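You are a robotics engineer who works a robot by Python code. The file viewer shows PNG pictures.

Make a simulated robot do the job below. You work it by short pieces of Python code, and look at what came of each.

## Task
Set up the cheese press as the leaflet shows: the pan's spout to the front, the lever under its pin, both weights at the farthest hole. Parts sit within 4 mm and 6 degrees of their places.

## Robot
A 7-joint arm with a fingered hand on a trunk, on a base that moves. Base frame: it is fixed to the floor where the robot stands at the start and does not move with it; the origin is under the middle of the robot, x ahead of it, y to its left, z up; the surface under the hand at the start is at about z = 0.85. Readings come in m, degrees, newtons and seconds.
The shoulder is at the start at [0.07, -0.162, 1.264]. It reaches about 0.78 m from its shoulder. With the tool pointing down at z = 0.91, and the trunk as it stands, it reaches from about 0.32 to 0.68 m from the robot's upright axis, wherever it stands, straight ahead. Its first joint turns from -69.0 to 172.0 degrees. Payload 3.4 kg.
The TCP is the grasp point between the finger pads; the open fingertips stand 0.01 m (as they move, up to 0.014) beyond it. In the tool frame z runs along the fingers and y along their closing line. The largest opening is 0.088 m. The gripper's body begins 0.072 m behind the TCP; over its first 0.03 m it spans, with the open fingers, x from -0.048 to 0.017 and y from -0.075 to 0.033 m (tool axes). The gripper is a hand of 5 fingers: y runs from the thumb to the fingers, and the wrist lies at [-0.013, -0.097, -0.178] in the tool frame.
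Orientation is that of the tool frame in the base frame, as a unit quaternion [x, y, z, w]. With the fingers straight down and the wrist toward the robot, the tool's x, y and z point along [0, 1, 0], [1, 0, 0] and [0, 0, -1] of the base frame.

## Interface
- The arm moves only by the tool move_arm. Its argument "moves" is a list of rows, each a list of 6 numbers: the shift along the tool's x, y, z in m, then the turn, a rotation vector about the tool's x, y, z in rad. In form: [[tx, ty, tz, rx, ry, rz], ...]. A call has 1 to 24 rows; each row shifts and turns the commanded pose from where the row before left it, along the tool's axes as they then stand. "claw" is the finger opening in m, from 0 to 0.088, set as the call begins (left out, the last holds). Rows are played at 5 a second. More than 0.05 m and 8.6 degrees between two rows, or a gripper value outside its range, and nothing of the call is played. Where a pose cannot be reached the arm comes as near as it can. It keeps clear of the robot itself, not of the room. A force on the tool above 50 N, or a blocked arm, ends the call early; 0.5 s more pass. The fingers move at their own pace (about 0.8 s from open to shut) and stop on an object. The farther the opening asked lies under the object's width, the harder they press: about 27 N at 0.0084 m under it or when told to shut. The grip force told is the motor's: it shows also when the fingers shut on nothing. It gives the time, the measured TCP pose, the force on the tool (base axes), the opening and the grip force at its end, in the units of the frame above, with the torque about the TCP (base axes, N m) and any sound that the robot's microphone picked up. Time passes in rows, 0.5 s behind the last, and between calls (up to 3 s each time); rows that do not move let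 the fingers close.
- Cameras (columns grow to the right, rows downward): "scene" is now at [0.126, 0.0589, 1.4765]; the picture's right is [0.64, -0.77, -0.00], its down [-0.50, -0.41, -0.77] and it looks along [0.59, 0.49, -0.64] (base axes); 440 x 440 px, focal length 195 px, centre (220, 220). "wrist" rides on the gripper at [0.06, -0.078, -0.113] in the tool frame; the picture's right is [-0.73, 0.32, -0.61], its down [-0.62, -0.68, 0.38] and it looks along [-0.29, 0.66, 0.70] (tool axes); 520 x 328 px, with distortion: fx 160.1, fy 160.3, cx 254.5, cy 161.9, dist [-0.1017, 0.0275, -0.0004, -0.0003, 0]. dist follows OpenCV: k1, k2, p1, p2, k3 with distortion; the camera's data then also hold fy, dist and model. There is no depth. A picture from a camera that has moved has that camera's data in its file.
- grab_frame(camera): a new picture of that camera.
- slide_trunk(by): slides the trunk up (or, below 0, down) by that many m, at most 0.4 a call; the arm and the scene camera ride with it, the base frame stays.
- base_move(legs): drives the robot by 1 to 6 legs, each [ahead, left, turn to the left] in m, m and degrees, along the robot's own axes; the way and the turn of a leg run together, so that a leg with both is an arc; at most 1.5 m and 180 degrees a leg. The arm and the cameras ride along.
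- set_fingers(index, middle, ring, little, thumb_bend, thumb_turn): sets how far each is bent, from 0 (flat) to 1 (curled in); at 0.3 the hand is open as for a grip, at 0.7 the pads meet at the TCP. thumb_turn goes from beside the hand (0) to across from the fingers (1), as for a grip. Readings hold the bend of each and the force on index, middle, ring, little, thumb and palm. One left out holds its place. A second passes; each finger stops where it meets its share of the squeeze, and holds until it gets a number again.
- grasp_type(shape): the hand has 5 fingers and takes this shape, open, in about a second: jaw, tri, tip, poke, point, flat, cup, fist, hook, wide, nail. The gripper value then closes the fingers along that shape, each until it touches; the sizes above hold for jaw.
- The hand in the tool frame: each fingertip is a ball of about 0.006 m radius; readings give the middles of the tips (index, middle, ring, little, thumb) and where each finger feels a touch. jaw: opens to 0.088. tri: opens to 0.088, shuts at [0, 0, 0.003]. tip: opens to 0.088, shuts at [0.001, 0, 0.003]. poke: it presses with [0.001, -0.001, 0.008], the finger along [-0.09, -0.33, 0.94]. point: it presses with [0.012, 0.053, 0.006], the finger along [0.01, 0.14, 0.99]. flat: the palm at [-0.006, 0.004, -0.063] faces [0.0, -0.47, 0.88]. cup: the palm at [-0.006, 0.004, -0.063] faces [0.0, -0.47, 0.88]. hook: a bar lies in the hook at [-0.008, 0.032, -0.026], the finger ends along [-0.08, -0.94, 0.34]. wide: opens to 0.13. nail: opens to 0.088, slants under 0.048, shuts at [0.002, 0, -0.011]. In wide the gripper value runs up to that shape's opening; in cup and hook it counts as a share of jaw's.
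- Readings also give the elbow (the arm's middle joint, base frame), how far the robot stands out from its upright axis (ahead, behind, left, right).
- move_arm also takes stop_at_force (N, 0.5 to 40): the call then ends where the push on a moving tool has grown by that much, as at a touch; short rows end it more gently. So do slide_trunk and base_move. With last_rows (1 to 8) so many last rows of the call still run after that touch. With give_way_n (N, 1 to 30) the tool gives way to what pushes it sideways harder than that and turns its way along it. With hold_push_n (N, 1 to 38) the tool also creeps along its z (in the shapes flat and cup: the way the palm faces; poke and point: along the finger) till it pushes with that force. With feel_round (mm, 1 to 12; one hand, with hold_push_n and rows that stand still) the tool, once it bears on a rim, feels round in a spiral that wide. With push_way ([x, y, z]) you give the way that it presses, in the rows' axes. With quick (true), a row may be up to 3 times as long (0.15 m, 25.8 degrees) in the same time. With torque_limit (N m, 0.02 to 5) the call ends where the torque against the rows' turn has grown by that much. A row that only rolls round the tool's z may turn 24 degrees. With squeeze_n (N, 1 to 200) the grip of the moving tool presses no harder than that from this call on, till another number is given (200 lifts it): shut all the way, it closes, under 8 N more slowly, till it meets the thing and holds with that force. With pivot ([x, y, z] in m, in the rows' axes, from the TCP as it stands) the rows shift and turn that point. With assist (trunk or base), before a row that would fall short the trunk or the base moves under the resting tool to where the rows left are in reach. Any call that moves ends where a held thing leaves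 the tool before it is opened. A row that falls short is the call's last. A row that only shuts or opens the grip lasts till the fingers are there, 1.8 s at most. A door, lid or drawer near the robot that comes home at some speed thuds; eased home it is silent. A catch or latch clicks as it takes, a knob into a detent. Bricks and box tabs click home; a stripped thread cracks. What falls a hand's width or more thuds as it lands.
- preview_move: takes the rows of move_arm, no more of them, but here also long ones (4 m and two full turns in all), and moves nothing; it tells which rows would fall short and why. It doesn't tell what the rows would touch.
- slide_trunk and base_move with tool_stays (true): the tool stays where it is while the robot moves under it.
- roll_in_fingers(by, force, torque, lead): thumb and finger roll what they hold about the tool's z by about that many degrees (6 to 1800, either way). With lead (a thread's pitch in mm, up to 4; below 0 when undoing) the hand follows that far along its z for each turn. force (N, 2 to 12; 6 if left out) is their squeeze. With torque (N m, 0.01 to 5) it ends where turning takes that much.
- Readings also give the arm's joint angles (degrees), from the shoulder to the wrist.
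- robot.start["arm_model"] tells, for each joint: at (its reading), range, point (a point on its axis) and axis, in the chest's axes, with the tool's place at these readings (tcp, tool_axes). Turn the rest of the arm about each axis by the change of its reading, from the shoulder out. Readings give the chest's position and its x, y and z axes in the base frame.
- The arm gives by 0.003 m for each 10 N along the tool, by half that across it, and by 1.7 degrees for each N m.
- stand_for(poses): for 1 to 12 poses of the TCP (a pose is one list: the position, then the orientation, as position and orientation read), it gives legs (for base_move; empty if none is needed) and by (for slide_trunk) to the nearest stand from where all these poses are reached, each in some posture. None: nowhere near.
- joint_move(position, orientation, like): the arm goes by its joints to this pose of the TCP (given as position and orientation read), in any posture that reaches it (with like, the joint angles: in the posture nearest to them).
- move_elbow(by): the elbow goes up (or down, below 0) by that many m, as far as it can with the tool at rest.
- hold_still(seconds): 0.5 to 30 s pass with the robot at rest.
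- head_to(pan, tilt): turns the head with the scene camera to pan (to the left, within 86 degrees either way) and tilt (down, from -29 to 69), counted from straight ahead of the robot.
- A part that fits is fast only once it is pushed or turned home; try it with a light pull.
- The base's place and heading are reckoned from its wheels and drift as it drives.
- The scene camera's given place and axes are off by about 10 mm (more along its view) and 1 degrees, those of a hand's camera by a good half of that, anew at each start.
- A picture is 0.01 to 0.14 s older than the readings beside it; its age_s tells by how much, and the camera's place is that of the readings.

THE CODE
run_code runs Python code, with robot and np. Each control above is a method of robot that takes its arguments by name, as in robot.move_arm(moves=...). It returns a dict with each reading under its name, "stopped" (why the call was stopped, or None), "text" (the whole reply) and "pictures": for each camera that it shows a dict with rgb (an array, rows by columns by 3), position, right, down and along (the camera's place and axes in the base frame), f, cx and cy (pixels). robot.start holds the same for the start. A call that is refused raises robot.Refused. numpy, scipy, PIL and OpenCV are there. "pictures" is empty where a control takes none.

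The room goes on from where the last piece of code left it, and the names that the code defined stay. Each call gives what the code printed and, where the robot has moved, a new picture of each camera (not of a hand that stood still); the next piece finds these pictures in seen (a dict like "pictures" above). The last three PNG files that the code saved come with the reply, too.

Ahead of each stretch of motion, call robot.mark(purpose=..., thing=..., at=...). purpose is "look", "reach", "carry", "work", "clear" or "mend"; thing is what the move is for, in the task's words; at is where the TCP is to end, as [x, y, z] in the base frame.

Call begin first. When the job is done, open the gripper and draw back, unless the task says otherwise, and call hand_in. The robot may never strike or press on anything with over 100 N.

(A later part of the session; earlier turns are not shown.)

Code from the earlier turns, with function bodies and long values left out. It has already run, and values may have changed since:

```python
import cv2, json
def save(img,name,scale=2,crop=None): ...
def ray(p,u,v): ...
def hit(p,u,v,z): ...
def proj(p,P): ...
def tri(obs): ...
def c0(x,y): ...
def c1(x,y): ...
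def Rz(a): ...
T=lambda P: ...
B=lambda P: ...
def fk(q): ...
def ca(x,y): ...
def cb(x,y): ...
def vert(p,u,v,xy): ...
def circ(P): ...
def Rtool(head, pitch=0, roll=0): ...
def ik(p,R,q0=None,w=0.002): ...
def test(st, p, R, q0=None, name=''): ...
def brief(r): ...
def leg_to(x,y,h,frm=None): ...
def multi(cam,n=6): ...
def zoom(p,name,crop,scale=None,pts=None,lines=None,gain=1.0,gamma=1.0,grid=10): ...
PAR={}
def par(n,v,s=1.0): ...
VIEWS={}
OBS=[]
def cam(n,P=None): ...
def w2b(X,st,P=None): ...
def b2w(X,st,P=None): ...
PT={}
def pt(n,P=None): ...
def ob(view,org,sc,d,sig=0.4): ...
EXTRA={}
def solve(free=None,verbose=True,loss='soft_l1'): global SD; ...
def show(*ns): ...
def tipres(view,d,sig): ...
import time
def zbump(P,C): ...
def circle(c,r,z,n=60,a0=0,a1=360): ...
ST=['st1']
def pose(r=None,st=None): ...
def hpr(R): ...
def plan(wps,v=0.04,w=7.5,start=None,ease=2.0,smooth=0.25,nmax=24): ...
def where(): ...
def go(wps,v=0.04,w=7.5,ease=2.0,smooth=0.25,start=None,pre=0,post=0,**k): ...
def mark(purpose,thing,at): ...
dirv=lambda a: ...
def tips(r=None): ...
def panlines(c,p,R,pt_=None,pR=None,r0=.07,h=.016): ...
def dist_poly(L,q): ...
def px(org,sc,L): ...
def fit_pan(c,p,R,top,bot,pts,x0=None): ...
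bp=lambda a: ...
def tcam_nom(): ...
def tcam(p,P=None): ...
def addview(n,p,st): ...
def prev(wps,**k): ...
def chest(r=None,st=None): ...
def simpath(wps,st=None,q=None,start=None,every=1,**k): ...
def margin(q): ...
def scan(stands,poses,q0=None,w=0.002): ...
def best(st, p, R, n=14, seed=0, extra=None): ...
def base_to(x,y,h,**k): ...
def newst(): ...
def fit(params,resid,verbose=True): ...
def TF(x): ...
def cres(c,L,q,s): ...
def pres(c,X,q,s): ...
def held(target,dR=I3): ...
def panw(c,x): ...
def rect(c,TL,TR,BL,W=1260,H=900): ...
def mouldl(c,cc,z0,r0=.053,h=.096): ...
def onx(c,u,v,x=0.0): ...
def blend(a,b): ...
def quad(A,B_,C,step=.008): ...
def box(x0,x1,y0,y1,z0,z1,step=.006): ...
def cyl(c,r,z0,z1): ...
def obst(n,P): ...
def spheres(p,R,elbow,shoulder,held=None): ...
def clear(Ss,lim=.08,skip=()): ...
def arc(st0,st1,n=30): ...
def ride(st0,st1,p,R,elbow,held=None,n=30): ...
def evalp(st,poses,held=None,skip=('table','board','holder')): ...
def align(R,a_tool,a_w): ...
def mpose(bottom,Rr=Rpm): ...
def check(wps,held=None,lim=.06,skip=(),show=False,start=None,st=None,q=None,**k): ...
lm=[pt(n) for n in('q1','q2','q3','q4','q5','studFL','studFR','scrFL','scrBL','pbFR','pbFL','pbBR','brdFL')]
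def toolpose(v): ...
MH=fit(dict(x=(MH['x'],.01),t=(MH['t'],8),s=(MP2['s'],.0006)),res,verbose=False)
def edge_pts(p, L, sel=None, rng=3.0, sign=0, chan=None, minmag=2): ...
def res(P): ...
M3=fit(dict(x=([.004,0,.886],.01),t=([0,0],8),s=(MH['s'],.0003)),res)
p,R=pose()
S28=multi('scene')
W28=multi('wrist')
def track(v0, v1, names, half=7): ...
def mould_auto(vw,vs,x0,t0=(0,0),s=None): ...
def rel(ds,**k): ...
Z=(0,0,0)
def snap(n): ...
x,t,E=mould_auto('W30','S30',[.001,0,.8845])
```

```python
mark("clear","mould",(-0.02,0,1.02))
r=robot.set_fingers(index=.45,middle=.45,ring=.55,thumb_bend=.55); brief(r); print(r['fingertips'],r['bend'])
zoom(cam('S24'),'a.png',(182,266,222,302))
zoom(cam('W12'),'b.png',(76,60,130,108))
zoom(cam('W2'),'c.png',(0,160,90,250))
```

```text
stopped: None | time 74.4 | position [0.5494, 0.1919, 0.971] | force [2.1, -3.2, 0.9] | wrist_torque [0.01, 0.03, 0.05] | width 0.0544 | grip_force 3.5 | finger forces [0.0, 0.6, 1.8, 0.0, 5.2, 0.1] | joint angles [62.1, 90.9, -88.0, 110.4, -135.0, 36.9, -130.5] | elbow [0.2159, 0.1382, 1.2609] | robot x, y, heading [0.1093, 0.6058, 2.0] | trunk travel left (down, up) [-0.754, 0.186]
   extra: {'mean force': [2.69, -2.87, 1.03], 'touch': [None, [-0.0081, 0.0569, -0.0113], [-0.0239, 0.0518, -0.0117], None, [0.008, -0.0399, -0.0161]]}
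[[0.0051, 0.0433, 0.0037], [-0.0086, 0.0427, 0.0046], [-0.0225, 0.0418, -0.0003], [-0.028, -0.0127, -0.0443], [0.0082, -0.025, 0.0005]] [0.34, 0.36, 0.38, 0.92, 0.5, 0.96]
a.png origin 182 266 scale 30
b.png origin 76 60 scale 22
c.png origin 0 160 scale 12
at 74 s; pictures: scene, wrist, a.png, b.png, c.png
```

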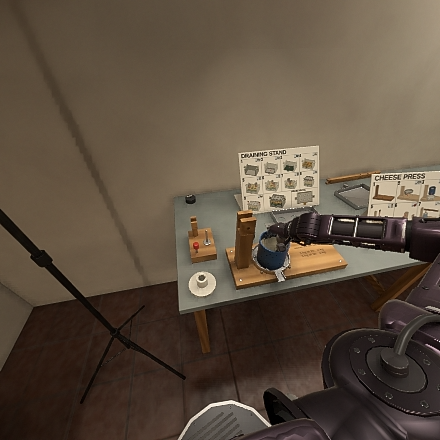

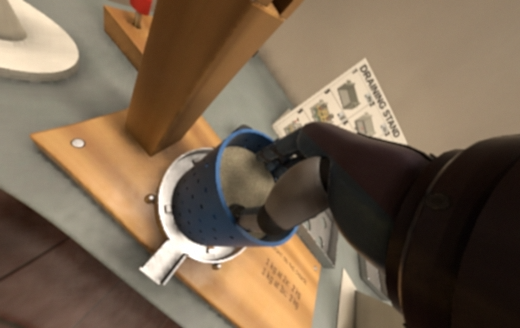

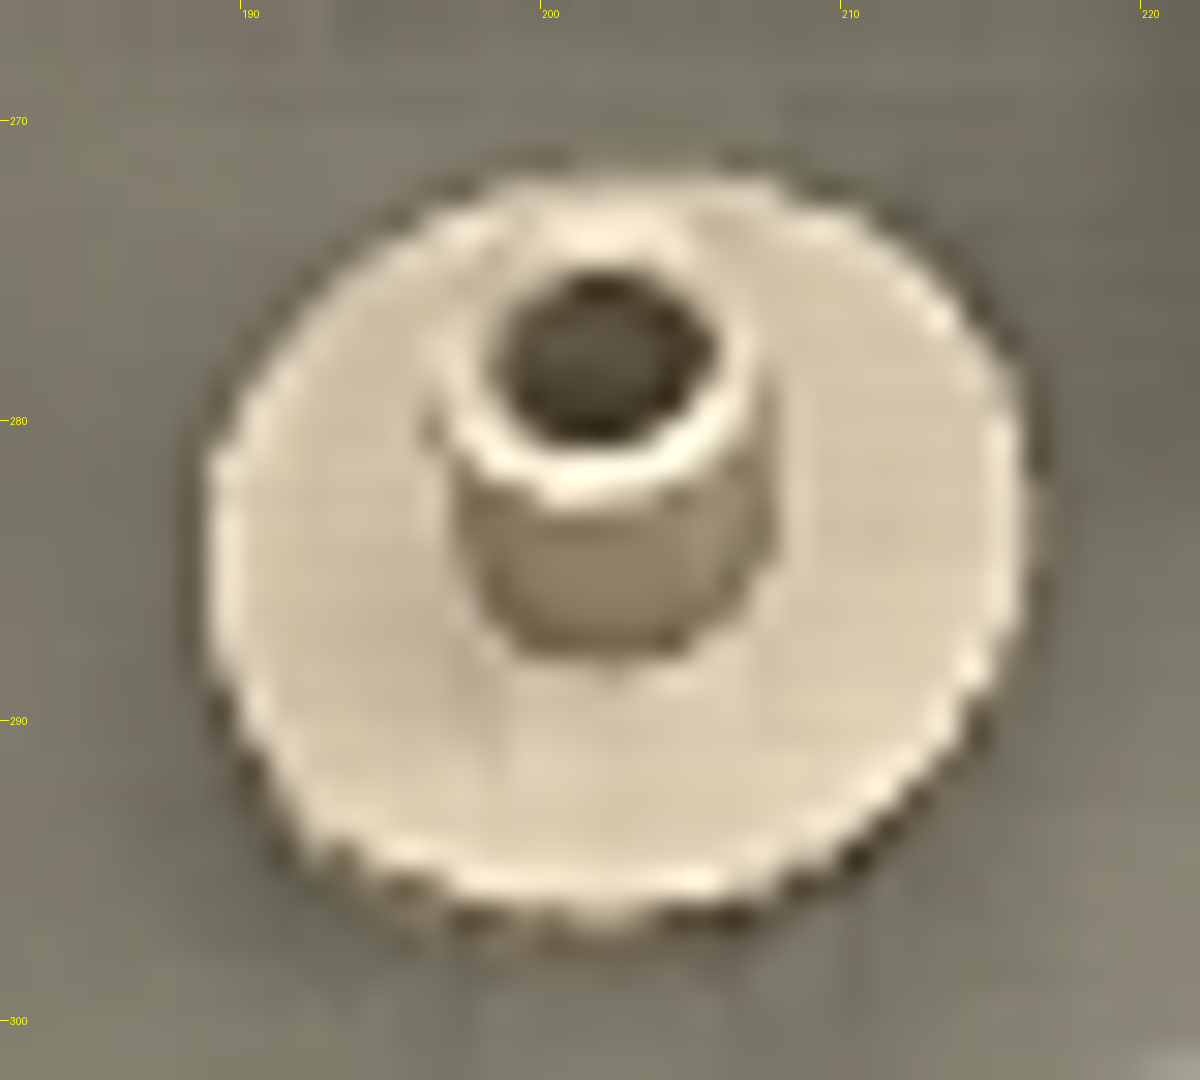

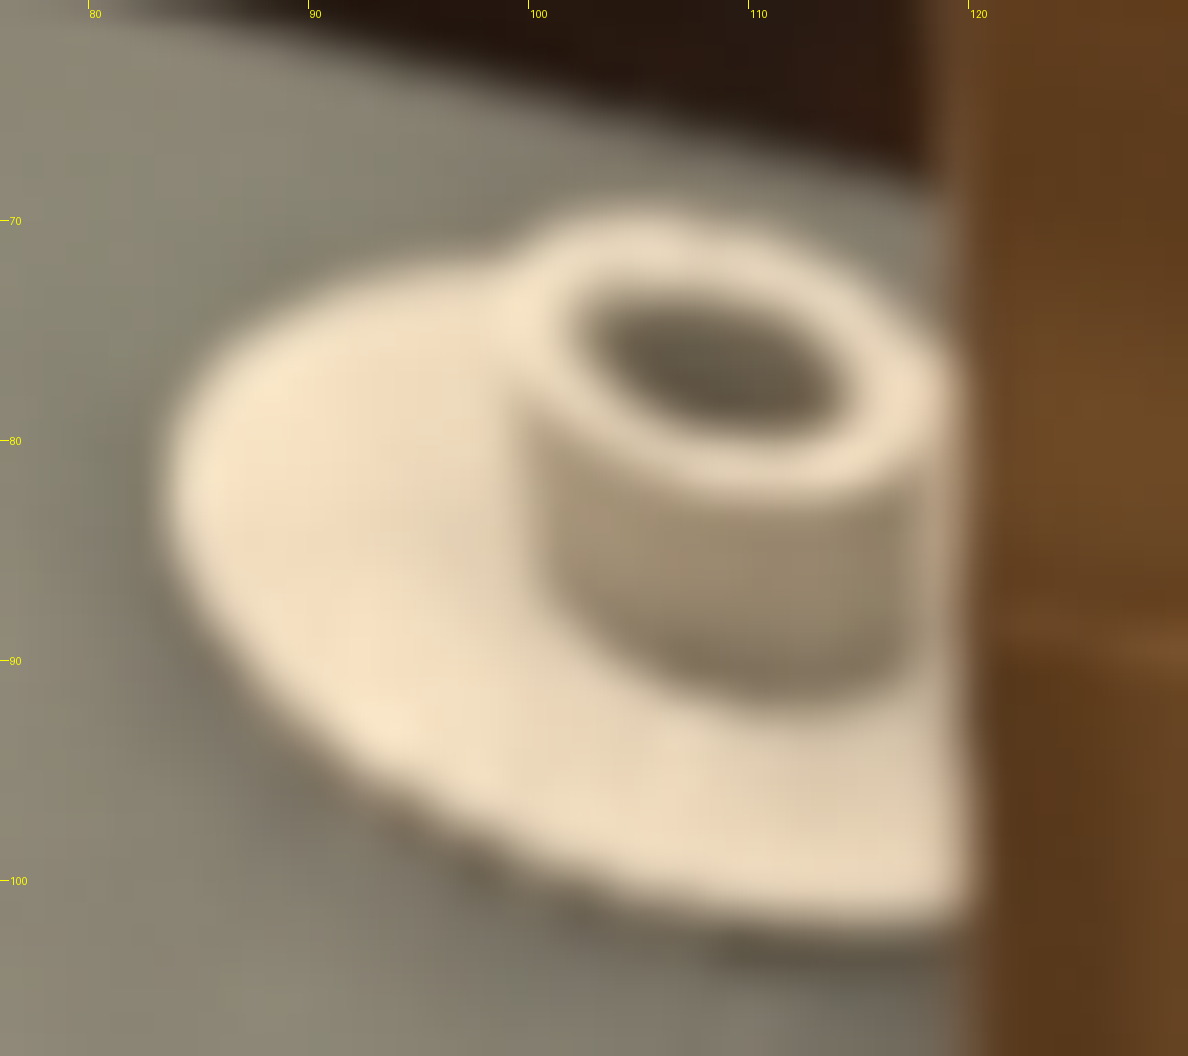

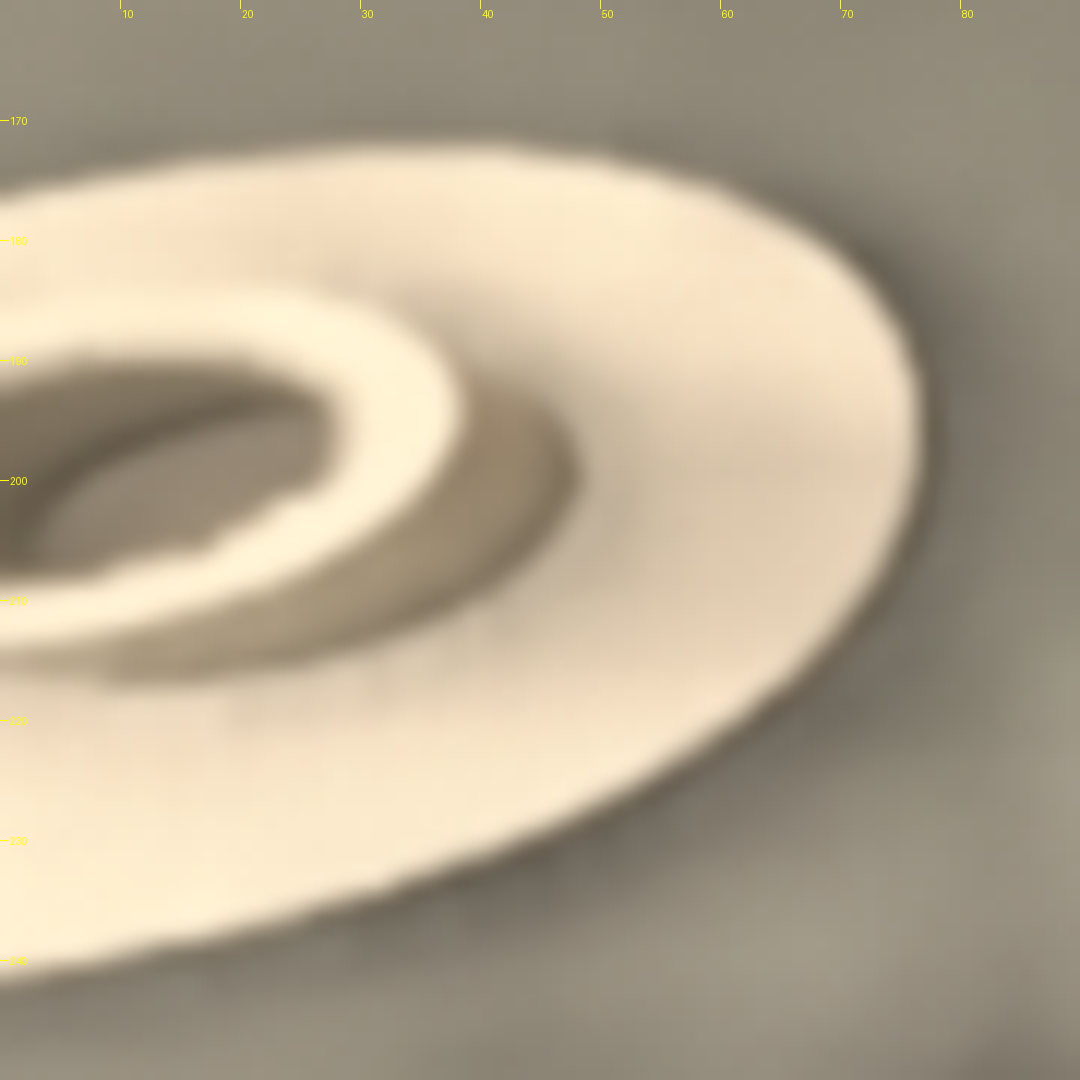

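```python
r=robot.set_fingers(index=.55,middle=.55,ring=.62,thumb_bend=.62); brief(r); where(); print(r['fingertips'],r['bend'])
snap(31)
track('W27','W31',['studFL','studFR','q5','q4','pbFR','scrFL','brdFL','dlBL'],5); track('S27','S31',['hole','ptFR','studFL','studFR'],3)
solve(free=['v_W31','v_S31'],verbose=False)
x,t,E=mould_auto('W31','S31',[.0,0.001,.8845]); print('now',x,t)
zoom(cam('W31'),'a.png',(130,110,310,290),lines=mouldl(cam('W31'),x,x[2],.0528,.0968),pts=np.vstack([e[3] for e in E[:5]]+[proj(cam('W31'),lm)]))
```

```text
stopped: None | time 76.0 | position [0.5468, 0.1957, 0.9655] | force [-0.6, 0.4, 0.1] | wrist_torque [0.0, 0.01, -0.03] | width 0.0393 | grip_force 0.2 | finger forces [0.0, 0.1, 0.1, 0.0, 0.1, 0.0] | joint angles [61.8, 90.7, -88.3, 110.2, -135.3, 36.6, -130.1] | elbow [0.2171, 0.1388, 1.2543] | robot x, y, heading [0.1092, 0.6058, 2.1] | trunk travel left (down, up) [-0.754, 0.186]
   extra: {'mean force': [0.46, -0.73, 0.22]}
  at [-0.0137  0.0045  0.9655] head/pitch/roll [12.1  2.  -4.6]
[[0.0043, 0.0381, 0.0046], [-0.0092, 0.0232, 0.0033], [-0.0229, 0.015, 0.0005], [-0.028, -0.0127, -0.0443], [0.0188, -0.0138, 0.0015]] [0.38, 0.55, 0.62, 0.92, 0.64, 0.87]
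now [-0.0015  0.0004  0.8805] [-0.0605  1.5944]
a.png origin 130 110 scale 6
at 76 s; pictures: scene, wrist, a.png
```

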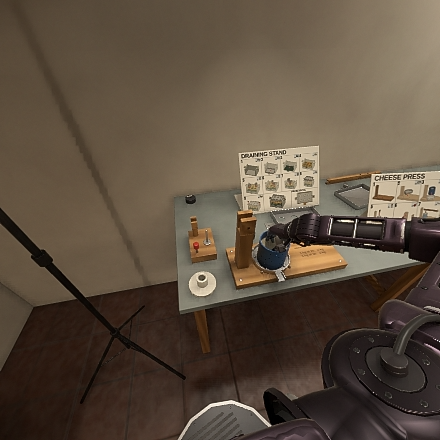

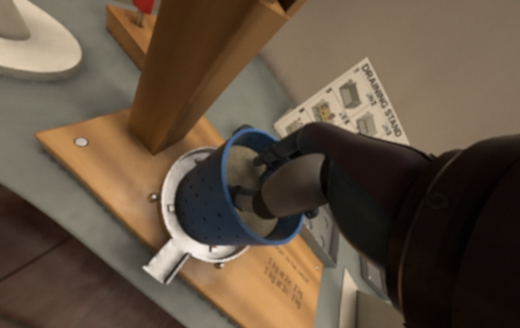

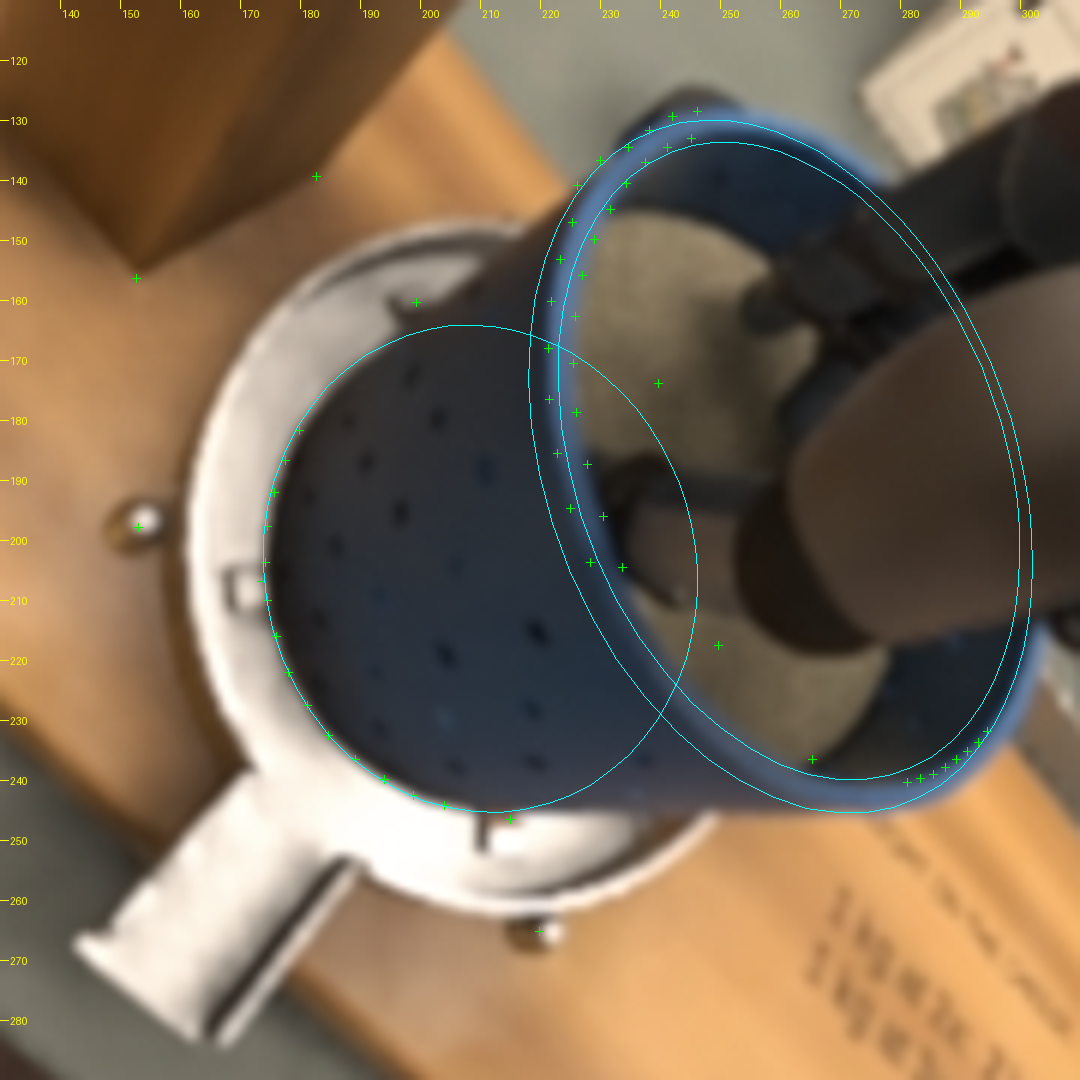

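```python
OBS[:]=[o for o in OBS if not(o[0]=='W31' and o[1] in('q4','q5'))]
solve(free=['v_W31','v_S31'],verbose=False)
x,t,E=mould_auto('W31','S31',[.0,0.001,.8845]); print('mould',x,t)
cS,cA,cB=cam('S24'),cam('W12'),cam('W2'); zt=PAR['zt'][0]; a,b,d=(182,266),(76,60),(0,160)
def res(P):
    c=P['c']; rd,hd,rb,hb,rs=P['s']; C=lambda r,z:circle(c,r,zt+z,120)
    return [cres(cS,C(rd,hd),px(a,30,[(205,560),(240,400),(380,245),(640,168),(850,210),(1005,390),(1025,560),(965,730),(790,875),(600,915),(380,862),(245,720)]),.3),
            cres(cS,C(rs,hb),px(a,30,[(490,370),(540,290),(610,266),(690,295),(722,350),(680,420),(600,452),(520,425)]),.3),
            cres(cS,C(rb,hd),px(a,30,[(480,615),(600,672),(725,625)]),.4),
            cres(cA,C(rd,hd),px(b,22,[(160,490),(220,355),(400,260),(220,660),(400,805),(620,900),(850,928)]),.5),
            cres(cA,C(rs,hb),px(b,22,[(570,325),(680,288),(800,318),(858,392),(770,445),(640,412)]),.5),
            cres(cA,C(rb,hb),px(b,22,[(640,203),(800,240),(600,445),(700,490),(800,502),(900,472)]),.5),
            cres(cA,C(rb,hd),px(b,22,[(570,625),(680,698),(800,718),(900,690)]),.6),
            cres(cB,C(rd,hd),px(d,12,[(100,172),(400,142),(700,178),(880,295),(922,430),(850,610),(600,800),(300,912)]),.7),
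            cres(cB,C(rs,hb),px(d,12,[(150,360),(280,372),(338,430),(290,505),(150,555)]),.7),
            cres(cB,C(rb,hb),px(d,12,[(462,410),(420,485),(300,565),(100,635)]),.7),
            cres(cB,C(rb,hd),px(d,12,[(585,470),(530,565),(400,635),(200,680)]),.8)]
FP=fit(dict(c=([-.04,.268],.01),s=([.047,.006,.019,.036,.0125],.01)),res)
obst('mould',cyl((0,0),.053,.885,.982))
fc=np.r_[FP['c'],zt]; Rf=Rtool(28,0); gf=fc+[0,0,FP['s'][3]-.004]+Rf@np.array([.001,0,0])
p,R=pose()
w=[(p+[0,0,.045],None,.025),((-.10,.04,1.03),Rtool(18,0)),((-.115,.17,1.0),Rtool(26,-3)),(gf+[-.01,-.005,.075],Rf),(gf+[0,0,.035],Rf)]
prev(w+[(gf,Rf)]); check(w+[(gf,Rf)],show=True,skip=('table',))
```

```text
mould [-0.0015  0.0004  0.8805] [-0.0605  1.5944]
  c [-0.0414  0.2672] +- [0.0002 0.0002]
  s [0.0488 0.011  0.0191 0.0463 0.012 ] +- [0.0002 0.0006 0.0003 0.0005 0.0003]
  res [[-0.5, 0.4, 0.4, -0.2, 0.6, -0.4, -0.7, 0.1, 0.0, -0.6, -0.6, -0.9], [0.2, -0.6, -0.1, 0.7, 2.0, 0.6, 0.0, -0.2], [0.1, -0.1, -0.4], [-0.3, -0.8, 0.5, 1.2, 1.0, 1.4, 1.2], [0.1, -1.4, -0.3, 0.8, 0.2, 0.1], [1.6, 1.8, -0.1, 0.6, 0.8, 0.9], [-0.4, 0.3, 0.5, 0.6], [0.9, 0.8, 0.9, 0.5, -0.3, -0.7, -0.7, -0.8], [-0.5, -0.4, -0.4, 0.3, -0.9], [0.1, -1.0, -1.2, -0.4], [0.2, -0.1, -0.6, -0.6]]
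15 rows: every row is in reach
[  62.   91.  -88.  111. -135.   37. -130.] 0.0 [-0.31 -0.14  1.26]
[  63.   93.  -86.  112. -131.   39. -133.] 0.0 [-0.32 -0.15  1.26]
[  64.   95.  -84.  116. -128.   41. -136.] 0.0 [-0.33 -0.15  1.27]
[  64.   99.  -83.  122. -126.   42. -136.] 0.0 [-0.35 -0.16  1.28]
[  64.  102.  -83.  129. -125.   42. -135.] 0.0 [-0.36 -0.16  1.29]
[  64.  101.  -84.  134. -128.   44. -132.] 0.0 [-0.36 -0.16  1.29]
[  64.   96.  -84.  137. -132.   49. -126.] 0.0 [-0.33 -0.15  1.27]
[  63.   89.  -84.  138. -136.   55. -122.] 0.0 [-0.3  -0.14  1.26]
[  63.   81.  -84.  137. -138.   60. -118.] 0.0 [-0.27 -0.12  1.24]
[  64.   73.  -84.  134. -140.   62. -117.] 0.0 [-0.24 -0.1   1.22]
[  64.   66.  -85.  128. -142.   63. -116.] 0.0 [-0.21 -0.07  1.21]
[  63.   61.  -86.  122. -145.   61. -115.] 0.0 [-0.2  -0.05  1.19]
[  61.   57.  -87.  116. -148.   58. -115.] 0.0 [-0.19 -0.03  1.18]
[  58.   55.  -88.  112. -152.   55. -114.] 0.0 [-0.19 -0.03  1.16]
[  56.   54.  -88.  111. -153.   54. -113.] 0.0 [-0.19 -0.03  1.16]
clear {'mould': (0.012, 'step', 0, 'sphere', 2), 'post': (0.017, 'step', 6, 'sphere', 3), 'pin': (0.049, 'step', 13, 'sphere', 3), 'holder': (0.05, 'step', 14, 'sphere', 3)} end q [  56.   54.  -88.  111. -153.   54. -113.] elbow [-0.19 -0.03  1.16]
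at 76 s; pictures: scene, wrist
```

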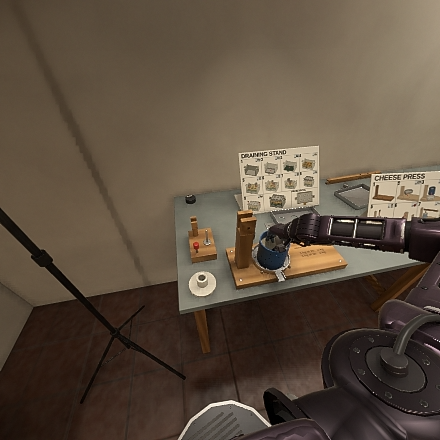

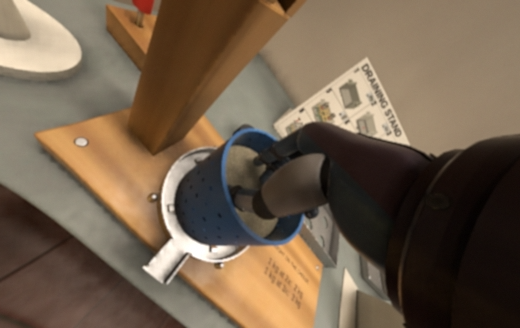

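```python
p,R=pose()
r=go([(p+[0,0,.035],None,.02),(p+[-.02,0,.06],Rtool(14,0),.025)],ease=1.2)
r=robot.grasp_type(shape='tri'); brief(r); print(r['fingertips'])
snap(32)
zoom(cam('W32'),'a.png',(70,100,290,290),pts=proj(cam('W32'),lm),lines=mouldl(cam('W32'),(0,0),.8847,.0528,.0968))
zoom(cam('S32'),'b.png',(225,205,305,290),pts=proj(cam('S32'),lm),lines=mouldl(cam('S32'),(0,0),.8847,.0528,.0968))
```

```text
stopped: None | time 77.4 | position [0.5296, 0.2, 1.0271] | force [-0.5, 0.1, 0.2] | wrist_torque [-0.01, 0.0, 0.03] | width 0.0393 | grip_force 0.0 | finger forces [0.0, 0.1, 0.0, 0.1, 0.0, 0.1] | joint angles [65.2, 97.7, -80.9, 114.7, -113.6, 41.4, -147.1] | elbow [0.1859, 0.1367, 1.2794] | robot x, y, heading [0.1092, 0.6058, 2.1] | trunk travel left (down, up) [-0.754, 0.186]
   extra: {"joints allow a turn about the tool's z of": [50.0, -10.0]}
  at [-0.0314  0.0038  1.0271] head/pitch/roll [14.1 -0.   0. ]
stopped: None | time 78.3 | position [0.5281, 0.2, 1.0282] | force [-0.2, 0.1, 0.2] | wrist_torque [-0.02, -0.01, -0.02] | width 0.0817 | grip_force 0.1 | finger forces [0.0, 0.1, 0.0, 0.0, 0.0, 0.0] | joint angles [65.2, 97.8, -81.0, 114.8, -113.7, 41.4, -147.0] | elbow [0.1859, 0.1367, 1.2794] | robot x, y, heading [0.1092, 0.6058, 2.1] | trunk travel left (down, up) [-0.754, 0.186]
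[[0.0069, 0.049, 0.0024], [-0.0073, 0.0497, 0.0035], [-0.0203, -0.0071, -0.043], [-0.03, -0.008, -0.0507], [0.0007, -0.0493, 0.0016]]
a.png origin 70 100 scale 5
b.png origin 225 205 scale 12
at 82 s; pictures: scene, wrist, a.png, b.png
```

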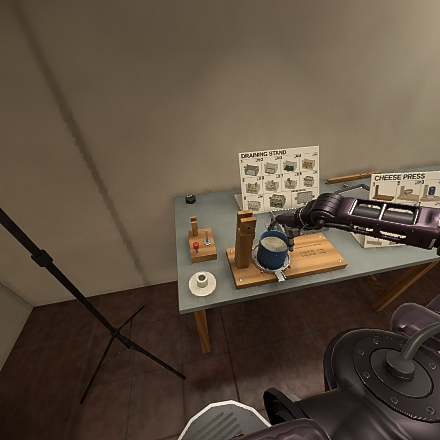

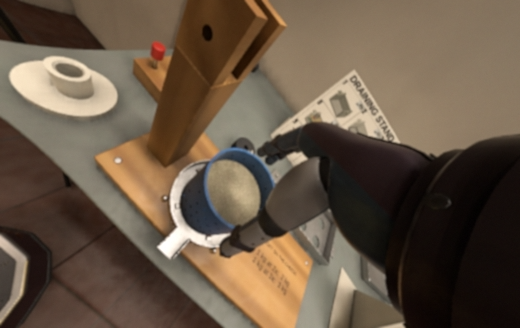

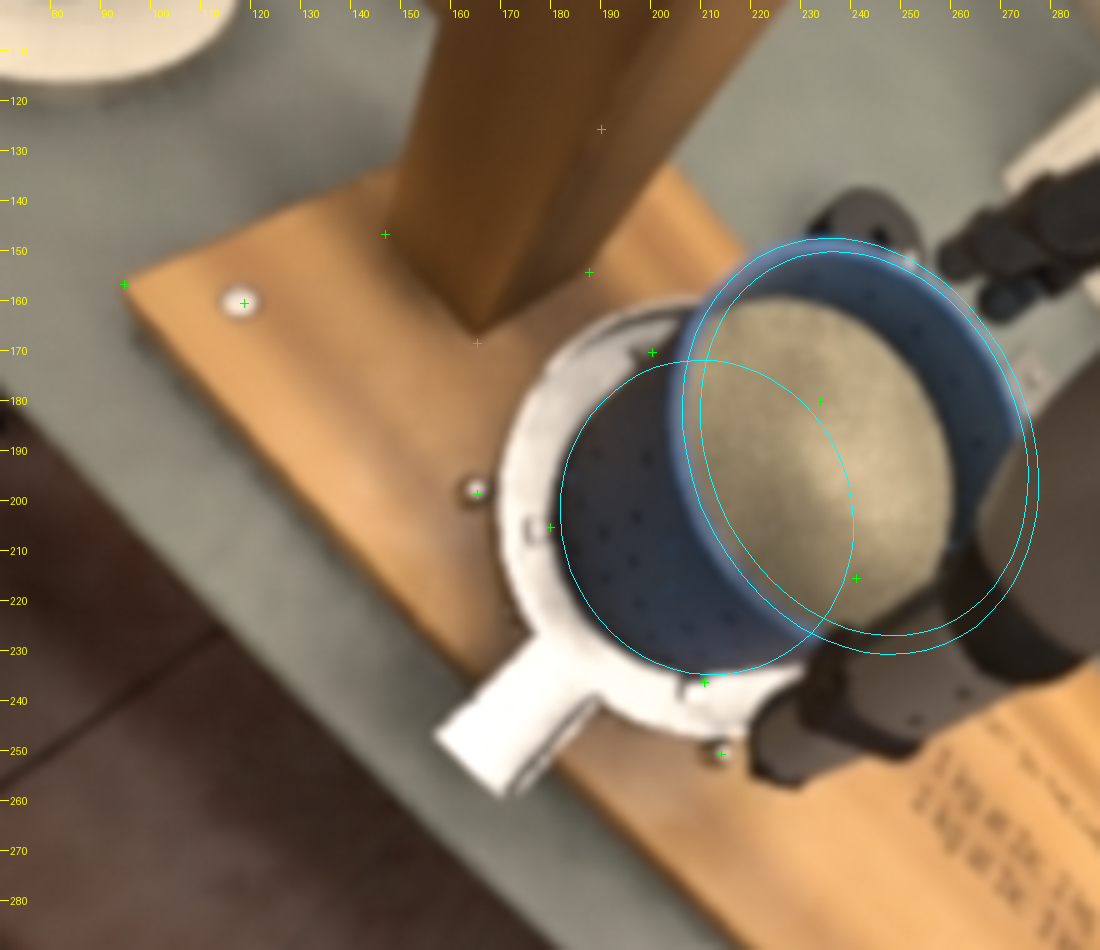

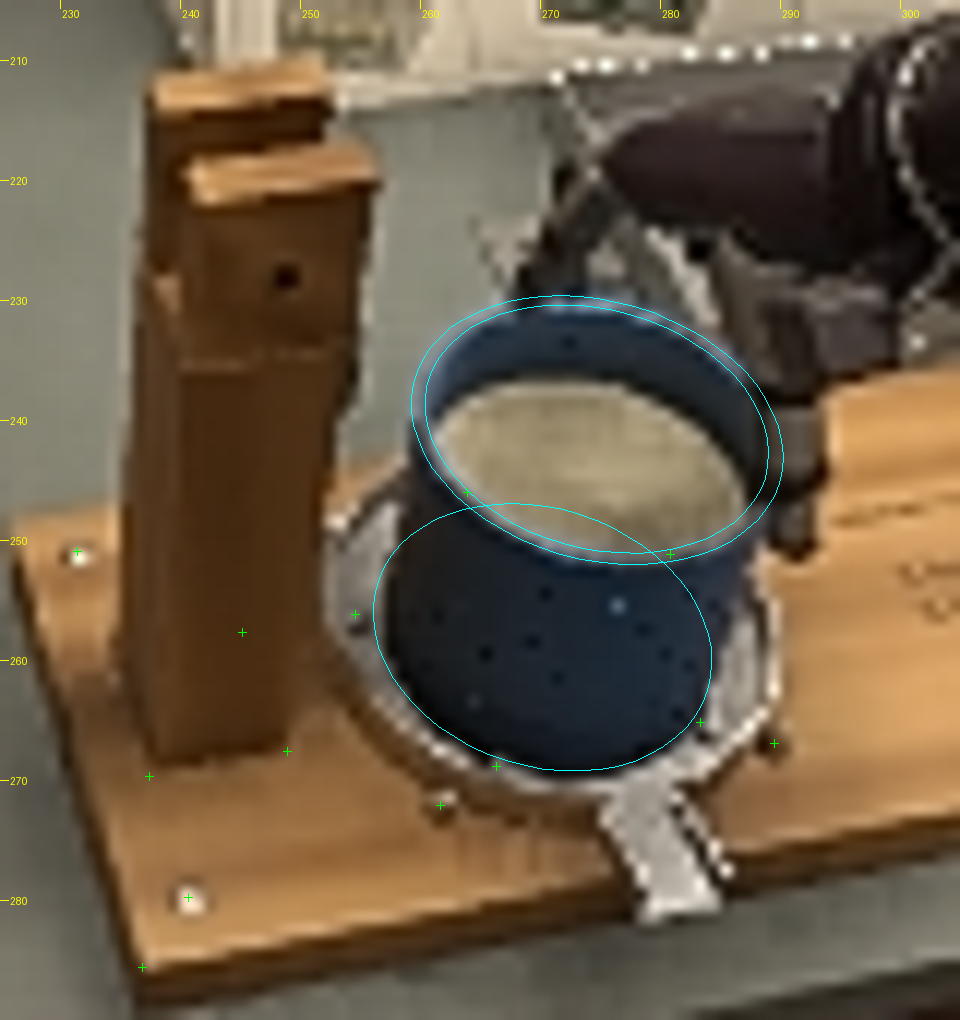

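```python
zoom(cam('W32'),'a.png',(130,0,300,130))
zoom(cam('W32'),'b.png',(0,35,130,130))
zoom(cam('W32'),'c.png',(150,135,290,270))
```

```text
a.png origin 130 0 scale 7
b.png origin 0 35 scale 10
c.png origin 150 135 scale 8
at 82 s; pictures: a.png, b.png, c.png
```

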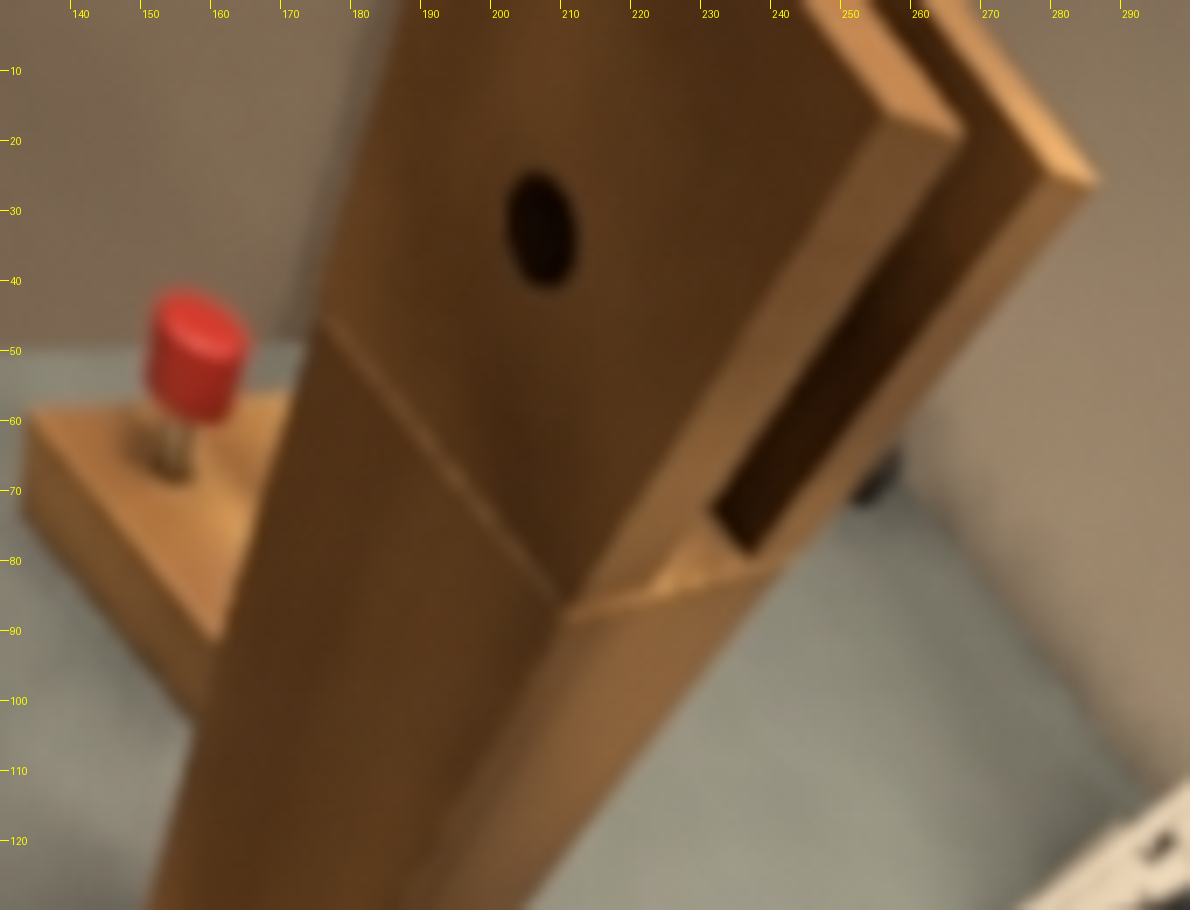

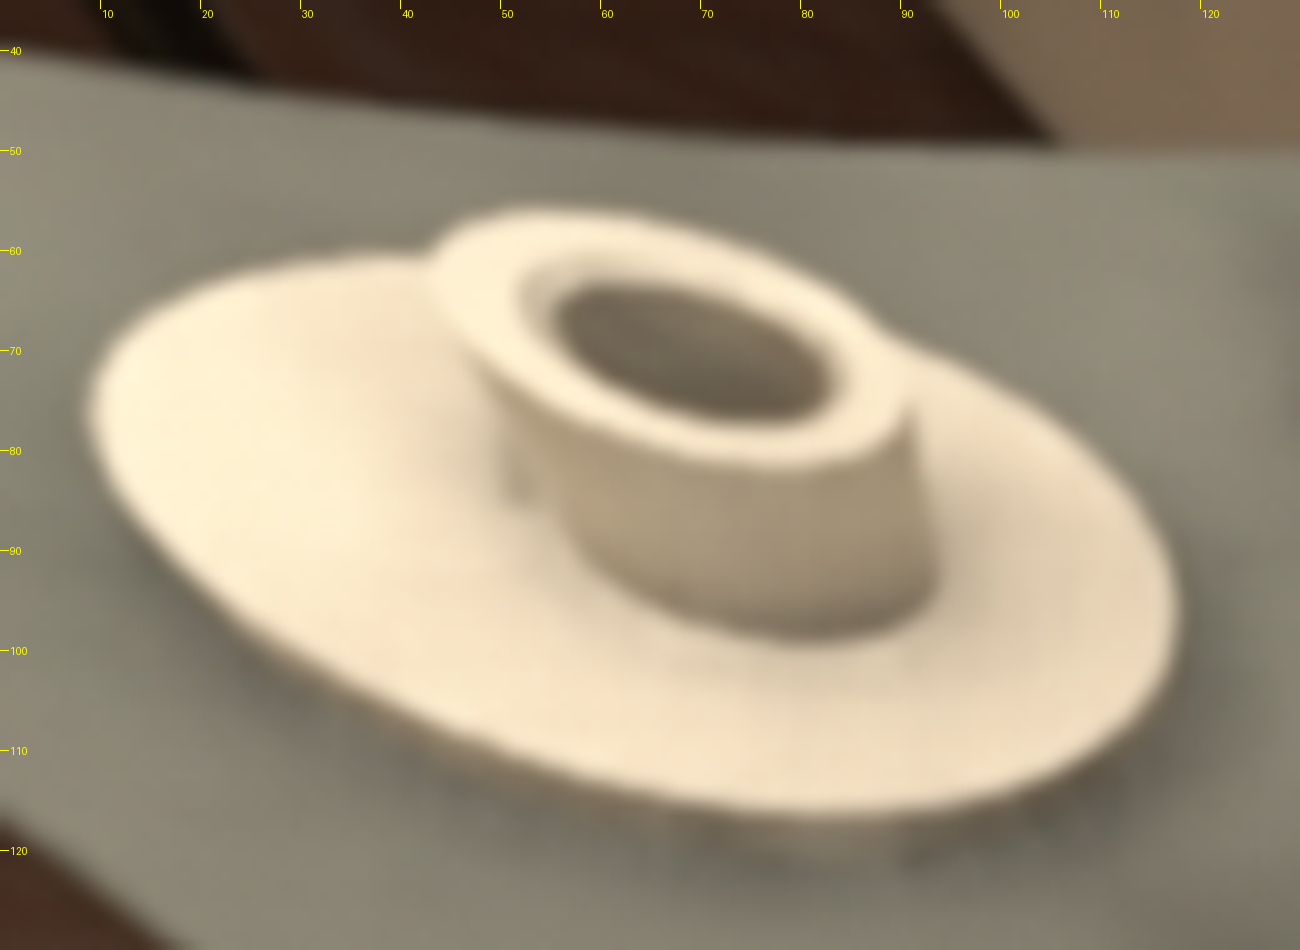

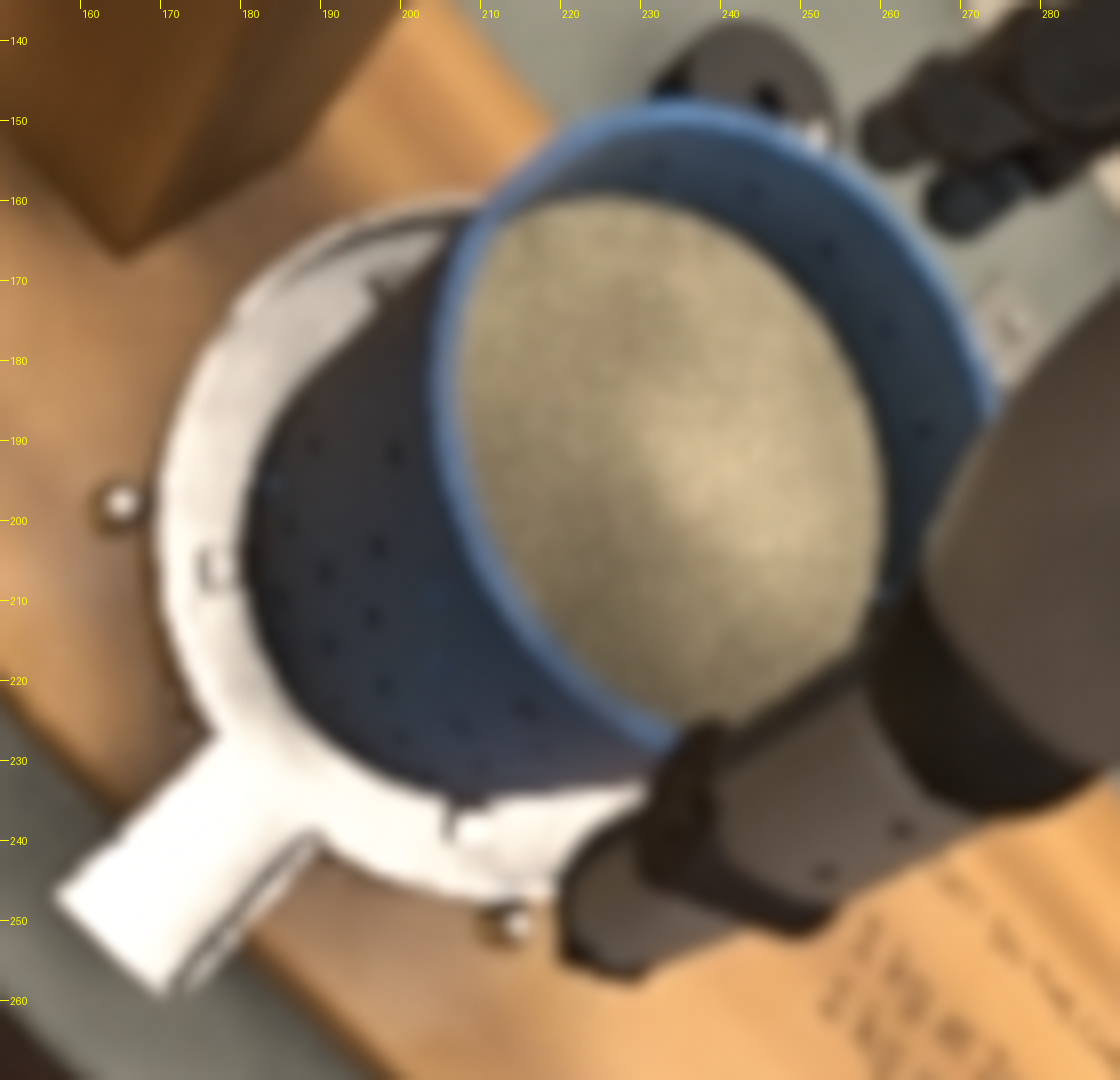

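```python
par('cheek',[.0228,.0108,.0905,.135,0.0],[.01,.01,.01,.01,.001])
for nm,sx,sy in (('FL',-1,1),('BL',1,1),('BR',1,-1),('FR',-1,-1)):
    PT['pt'+nm]=lambda P,sx=sx,sy=sy:[P['cheek'][4]+sx*P['cheek'][0],P['cheek'][3 if sy>0 else 2],P['post'][3]]
    PT['pi'+nm]=lambda P,sx=sx,sy=sy:[P['cheek'][4]+sx*P['cheek'][1],P['cheek'][3 if sy>0 else 2],P['post'][3]]
PT['hole']=lambda P:[P['cheek'][4]-P['cheek'][0],P['hole'][0],P['hole'][1]]
ob('W32',(130,0),7,dict(hole=(541,231),ptFR=(884,116),piFR=(968,131),piBR=(1048,176),ptBR=(1103,184),psFR=(563,621,1),psFL=(316,318,1),psBR=(782,571,1),hFL=(27,410),hFR=(219,644),pin=(202,323)),0.6)
ob('W32',(150,135),8,dict(studFL=(118,504),studFR=(508,923),pbFR=(121,264,1),w1=(767,100),ear1=(1011,327),r5=(218,569),r4=(466,826,1),r1=(385,290,1.2)),0.6)
ob('W32',(70,100),5,dict(scrFL=(239,302),brdFL=(117,284,1),dlBL=(1001,178,1)),0.6)
ob('S32',(225,205),12,dict(scrFL=(189,901),scrBL=(79,556),hole=(286,279),ptFR=(382,183),studFL=(441,810),studFR=(773,745)),0.4)
EXTRA['zr']=lambda P,C:[(P['p_r%d'%i][2]-P['p_q%d'%i][2])/.0003 for i in (1,4,5)]
t0=time.time(); solve(); print(time.time()-t0); show('cs','cw','zt','zb','post','cheek','hole','pin','peg',ST[0])
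print('pan shift',[pt('r%d'%i)-pt('q%d'%i) for i in(1,4,5)],circ([pt('q%d'%i) for i in range(1,6)])[0])
cS,cW=cam('S32'),cam('W32'); a,b=(225,205),(150,135)
def res(P):
    F=TF([*P['x'],0,*P['t']]); r0,h,hc,ri=P['s']; C=lambda r,z:F(circle((0,0),r,z,120))
    return [cres(cW,C(r0,h),px(b,8,[(430,380),(445,270),(490,190),(570,122),(680,100),(790,125),(890,195),(960,300),(998,400),(455,540),(520,650),(620,738)]),.6),
            cres(cW,C(ri,h),px(b,8,[(461,390),(473,280),(520,200),(600,140),(690,127),(790,150),(880,220),(945,320),(482,520),(545,635),(640,718)]),.6),
            cres(cW,C(r0,0),px(b,8,[(240,560),(255,650),(300,735),(370,785),(430,800),(255,455)]),.6),
            cres(cW,C(ri,hc),px(b,8,[(600,194),(690,212),(780,278),(850,380),(886,500),(872,610)]),.6),
            cres(cS,C(r0,h),px(a,12,[(408,400),(430,345),(490,305),(560,296),(660,318),(460,505),(560,555),(650,568)]),.6),
            cres(cS,C(ri,hc),px(a,12,[(480,395),(570,379),(660,402),(725,460)]),.5),
            cres(cS,C(r0,0),px(a,12,[(385,640),(420,705),(500,758),(580,772),(660,748),(705,690)]),.5)]
M4=fit(dict(x=([.0,0,.884],.01),t=([0,0],8),s=(MH['s'],.0004)),res)
cS,cA,cB=cam('S24'),cam('W12'),cam('W2'); zt=PAR['zt'][0]; e=(0,35)
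def res(P):
    c=P['c']; rd,hd,rb,hb,rs=P['s']; C=lambda r,z:circle(c,r,zt+z,120); a,b,d=(182,266),(76,60),(0,160)
    return [cres(cS,C(rd,hd),px(a,30,[(205,560),(240,400),(380,245),(640,168),(850,210),(1005,390),(1025,560),(965,730),(790,875),(600,915),(380,862),(245,720)]),.4),
            cres(cA,C(rd,hd),px(b,22,[(160,490),(220,355),(400,260),(220,660),(400,805),(620,900),(850,928)]),.7),
            cres(cA,C(rb,hb),px(b,22,[(640,203),(800,240),(600,445),(700,490),(800,502),(900,472)]),.7),
            cres(cB,C(rd,hd),px(d,12,[(100,172),(400,142),(700,178),(880,295),(922,430),(850,610),(600,800),(300,912)]),1),
            cres(cW,C(rd,hd),px(e,10,[(85,410),(140,318),(300,260),(1000,385),(1130,490),(1182,610),(1120,735),(850,815),(550,770),(250,625)]),.6),
            cres(cW,C(rb,hb),px(e,10,[(470,222),(560,207),(700,232),(830,290),(520,392),(640,447),(780,470),(880,440)]),.6),
            cres(cW,C(rb,hd),px(e,10,[(600,570),(700,625),(820,648),(915,620)]),.7),
            cres(cW,C(rs,hb-.002),px(e,10,[(552,320),(620,284),(740,305),(835,378),(770,427),(640,402)]),.7)]
FP=fit(dict(c=([-.04,.268],.01),s=([.047,.006,.019,.036,.0125],.01)),res)
```

```text
cost 195.26588396640756 n 1441
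S0 rms 0.29 [('pbBR', [-0.5, 0.8])]
S1 rms 0.19 []
S2 rms 0.34 [('ptFR', [-0.5, 1.3])]
W0 rms 0.25 []
W2 rms 0.44 []
W3 rms 0.12 []
S9 rms 0.25 []
W9 rms 0.35 []
W10 rms 0.46 []
S10 rms 0.18 []
W12 rms 0.42 [('hFR', [1.3, -1.0])]
S13 rms 0.24 []
S14 rms 0.44 []
W14 rms 0.29 []
S24 rms 0.33 [('brdFL', [0.6, -1.0]), ('pbFL', [-0.3, 1.2])]
W24 rms 0.50 []
S12 rms 0.13 []
W25 rms 0.39 []
S25 rms 0.10 []
W26 rms 0.31 []
S26 rms 0.14 []
W27 rms 0.30 []
S27 rms 0.15 []
W28 rms 0.35 []
S28 rms 0.20 []
W29 rms 0.41 []
S29 rms 0.10 []
W30 rms 0.35 []
S30 rms 0.15 []
W31 rms 0.48 []
S31 rms 0.16 []
W32 rms 1.59 [('hFR', [6.1, 8.1])]
S32 rms 0.19 []
13.555281400680542
cs [-0.0054  0.0036 -0.0145  0.0137 -0.0071  0.0004] +- [0.0009 0.0012 0.0011 0.0015 0.0014 0.0013]
cw [ 0.0007  0.0015  0.0021 -0.0016 -0.0016 -0.0005] +- [0.0006 0.0006 0.0008 0.0017 0.0016 0.0015]
zt [0.8517] +- [0.001]
zb [0.8787] +- [0.0009]
post [0.0227 0.0913 0.1344 1.1131 1.0543 0.011 ] +- [0.0002 0.0003 0.0005 0.0008 0.0009 0.03  ]
cheek [ 0.0237  0.0104  0.09    0.1351 -0.    ] +- [0.0003 0.0005 0.0004 0.0006 0.0004]
hole [0.1125 1.0834] +- [0.0004 0.0009]
p_pin [0.0845 0.27   0.9321] +- [0.0008 0.001  0.0015]
p_peg [0.1248 0.2235 0.9549] +- [0.0007 0.0009 0.0018]
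st4 [ 0.5588  0.1878 -0.2833] +- [0.0006 0.0006 0.002 ]
pan shift [array([-0.0035,  0.0003, -0.    ]), array([-0.0033,  0.0005, -0.    ]), array([-0.0026,  0.0005, -0.    ])] [0.0015 0.0001]
  x [-0.0039  0.0003  0.8874] +- [0.0007 0.0006 0.001 ]
  t [-0.0084 -0.0874] +- [0.3807 0.2772]
  s [0.0528 0.0966 0.0669 0.0486] +- [0.0003 0.0004 0.0004 0.0003]
  res [[-0.7, 0.2, -0.1, 0.4, 0.3, 0.9, 1.1, -0.2, -0.4, 0.4, 0.0, -0.2], [-0.8, 0.3, -0.1, 0.0, -0.5, 0.1, -0.7, -1.7, 0.0, 0.6, 0.8], [-0.9, 0.2, 1.8, 0.9, -0.7, -0.8], [0.4, 0.1, -1.2, -1.4, 0.1, 0.4], [1.3, 1.4, 1.3, 0.8, 0.1, 0.4, -0.6, -0.6], [-0.2, 0.1, 0.5, -0.4], [-0.8, -0.9, -1.1, -1.3, -2.0, -2.0]]
  c [-0.0412  0.2669] +- [0.0002 0.0004]
  s [0.0488 0.0112 0.0195 0.0472 0.0115] +- [0.0002 0.0006 0.0003 0.0006 0.0003]
  res [[-0.5, 0.1, 0.1, -0.3, 0.3, -0.3, -0.4, 0.3, 0.3, -0.2, -0.3, -0.7], [-0.0, -0.5, 0.3, 1.0, 0.9, 1.1, 0.9], [0.6, 0.7, 0.2, 0.6, 0.7, 0.6], [0.7, 0.6, 0.4, 0.0, -0.6, -0.8, -0.6, -0.6], [-0.2, -0.5, 0.3, 0.2, 0.1, 0.5, 0.4, -0.1, 0.2, 0.2], [-0.0, 0.7, 0.3, -0.2, 0.5, 0.5, 0.3, -1.0], [-1.1, -0.8, -0.2, -0.6], [0.2, -0.4, -0.3, 0.3, -0.2, -0.0]]
at 82 s; pictures: none, as the robot has not moved
```

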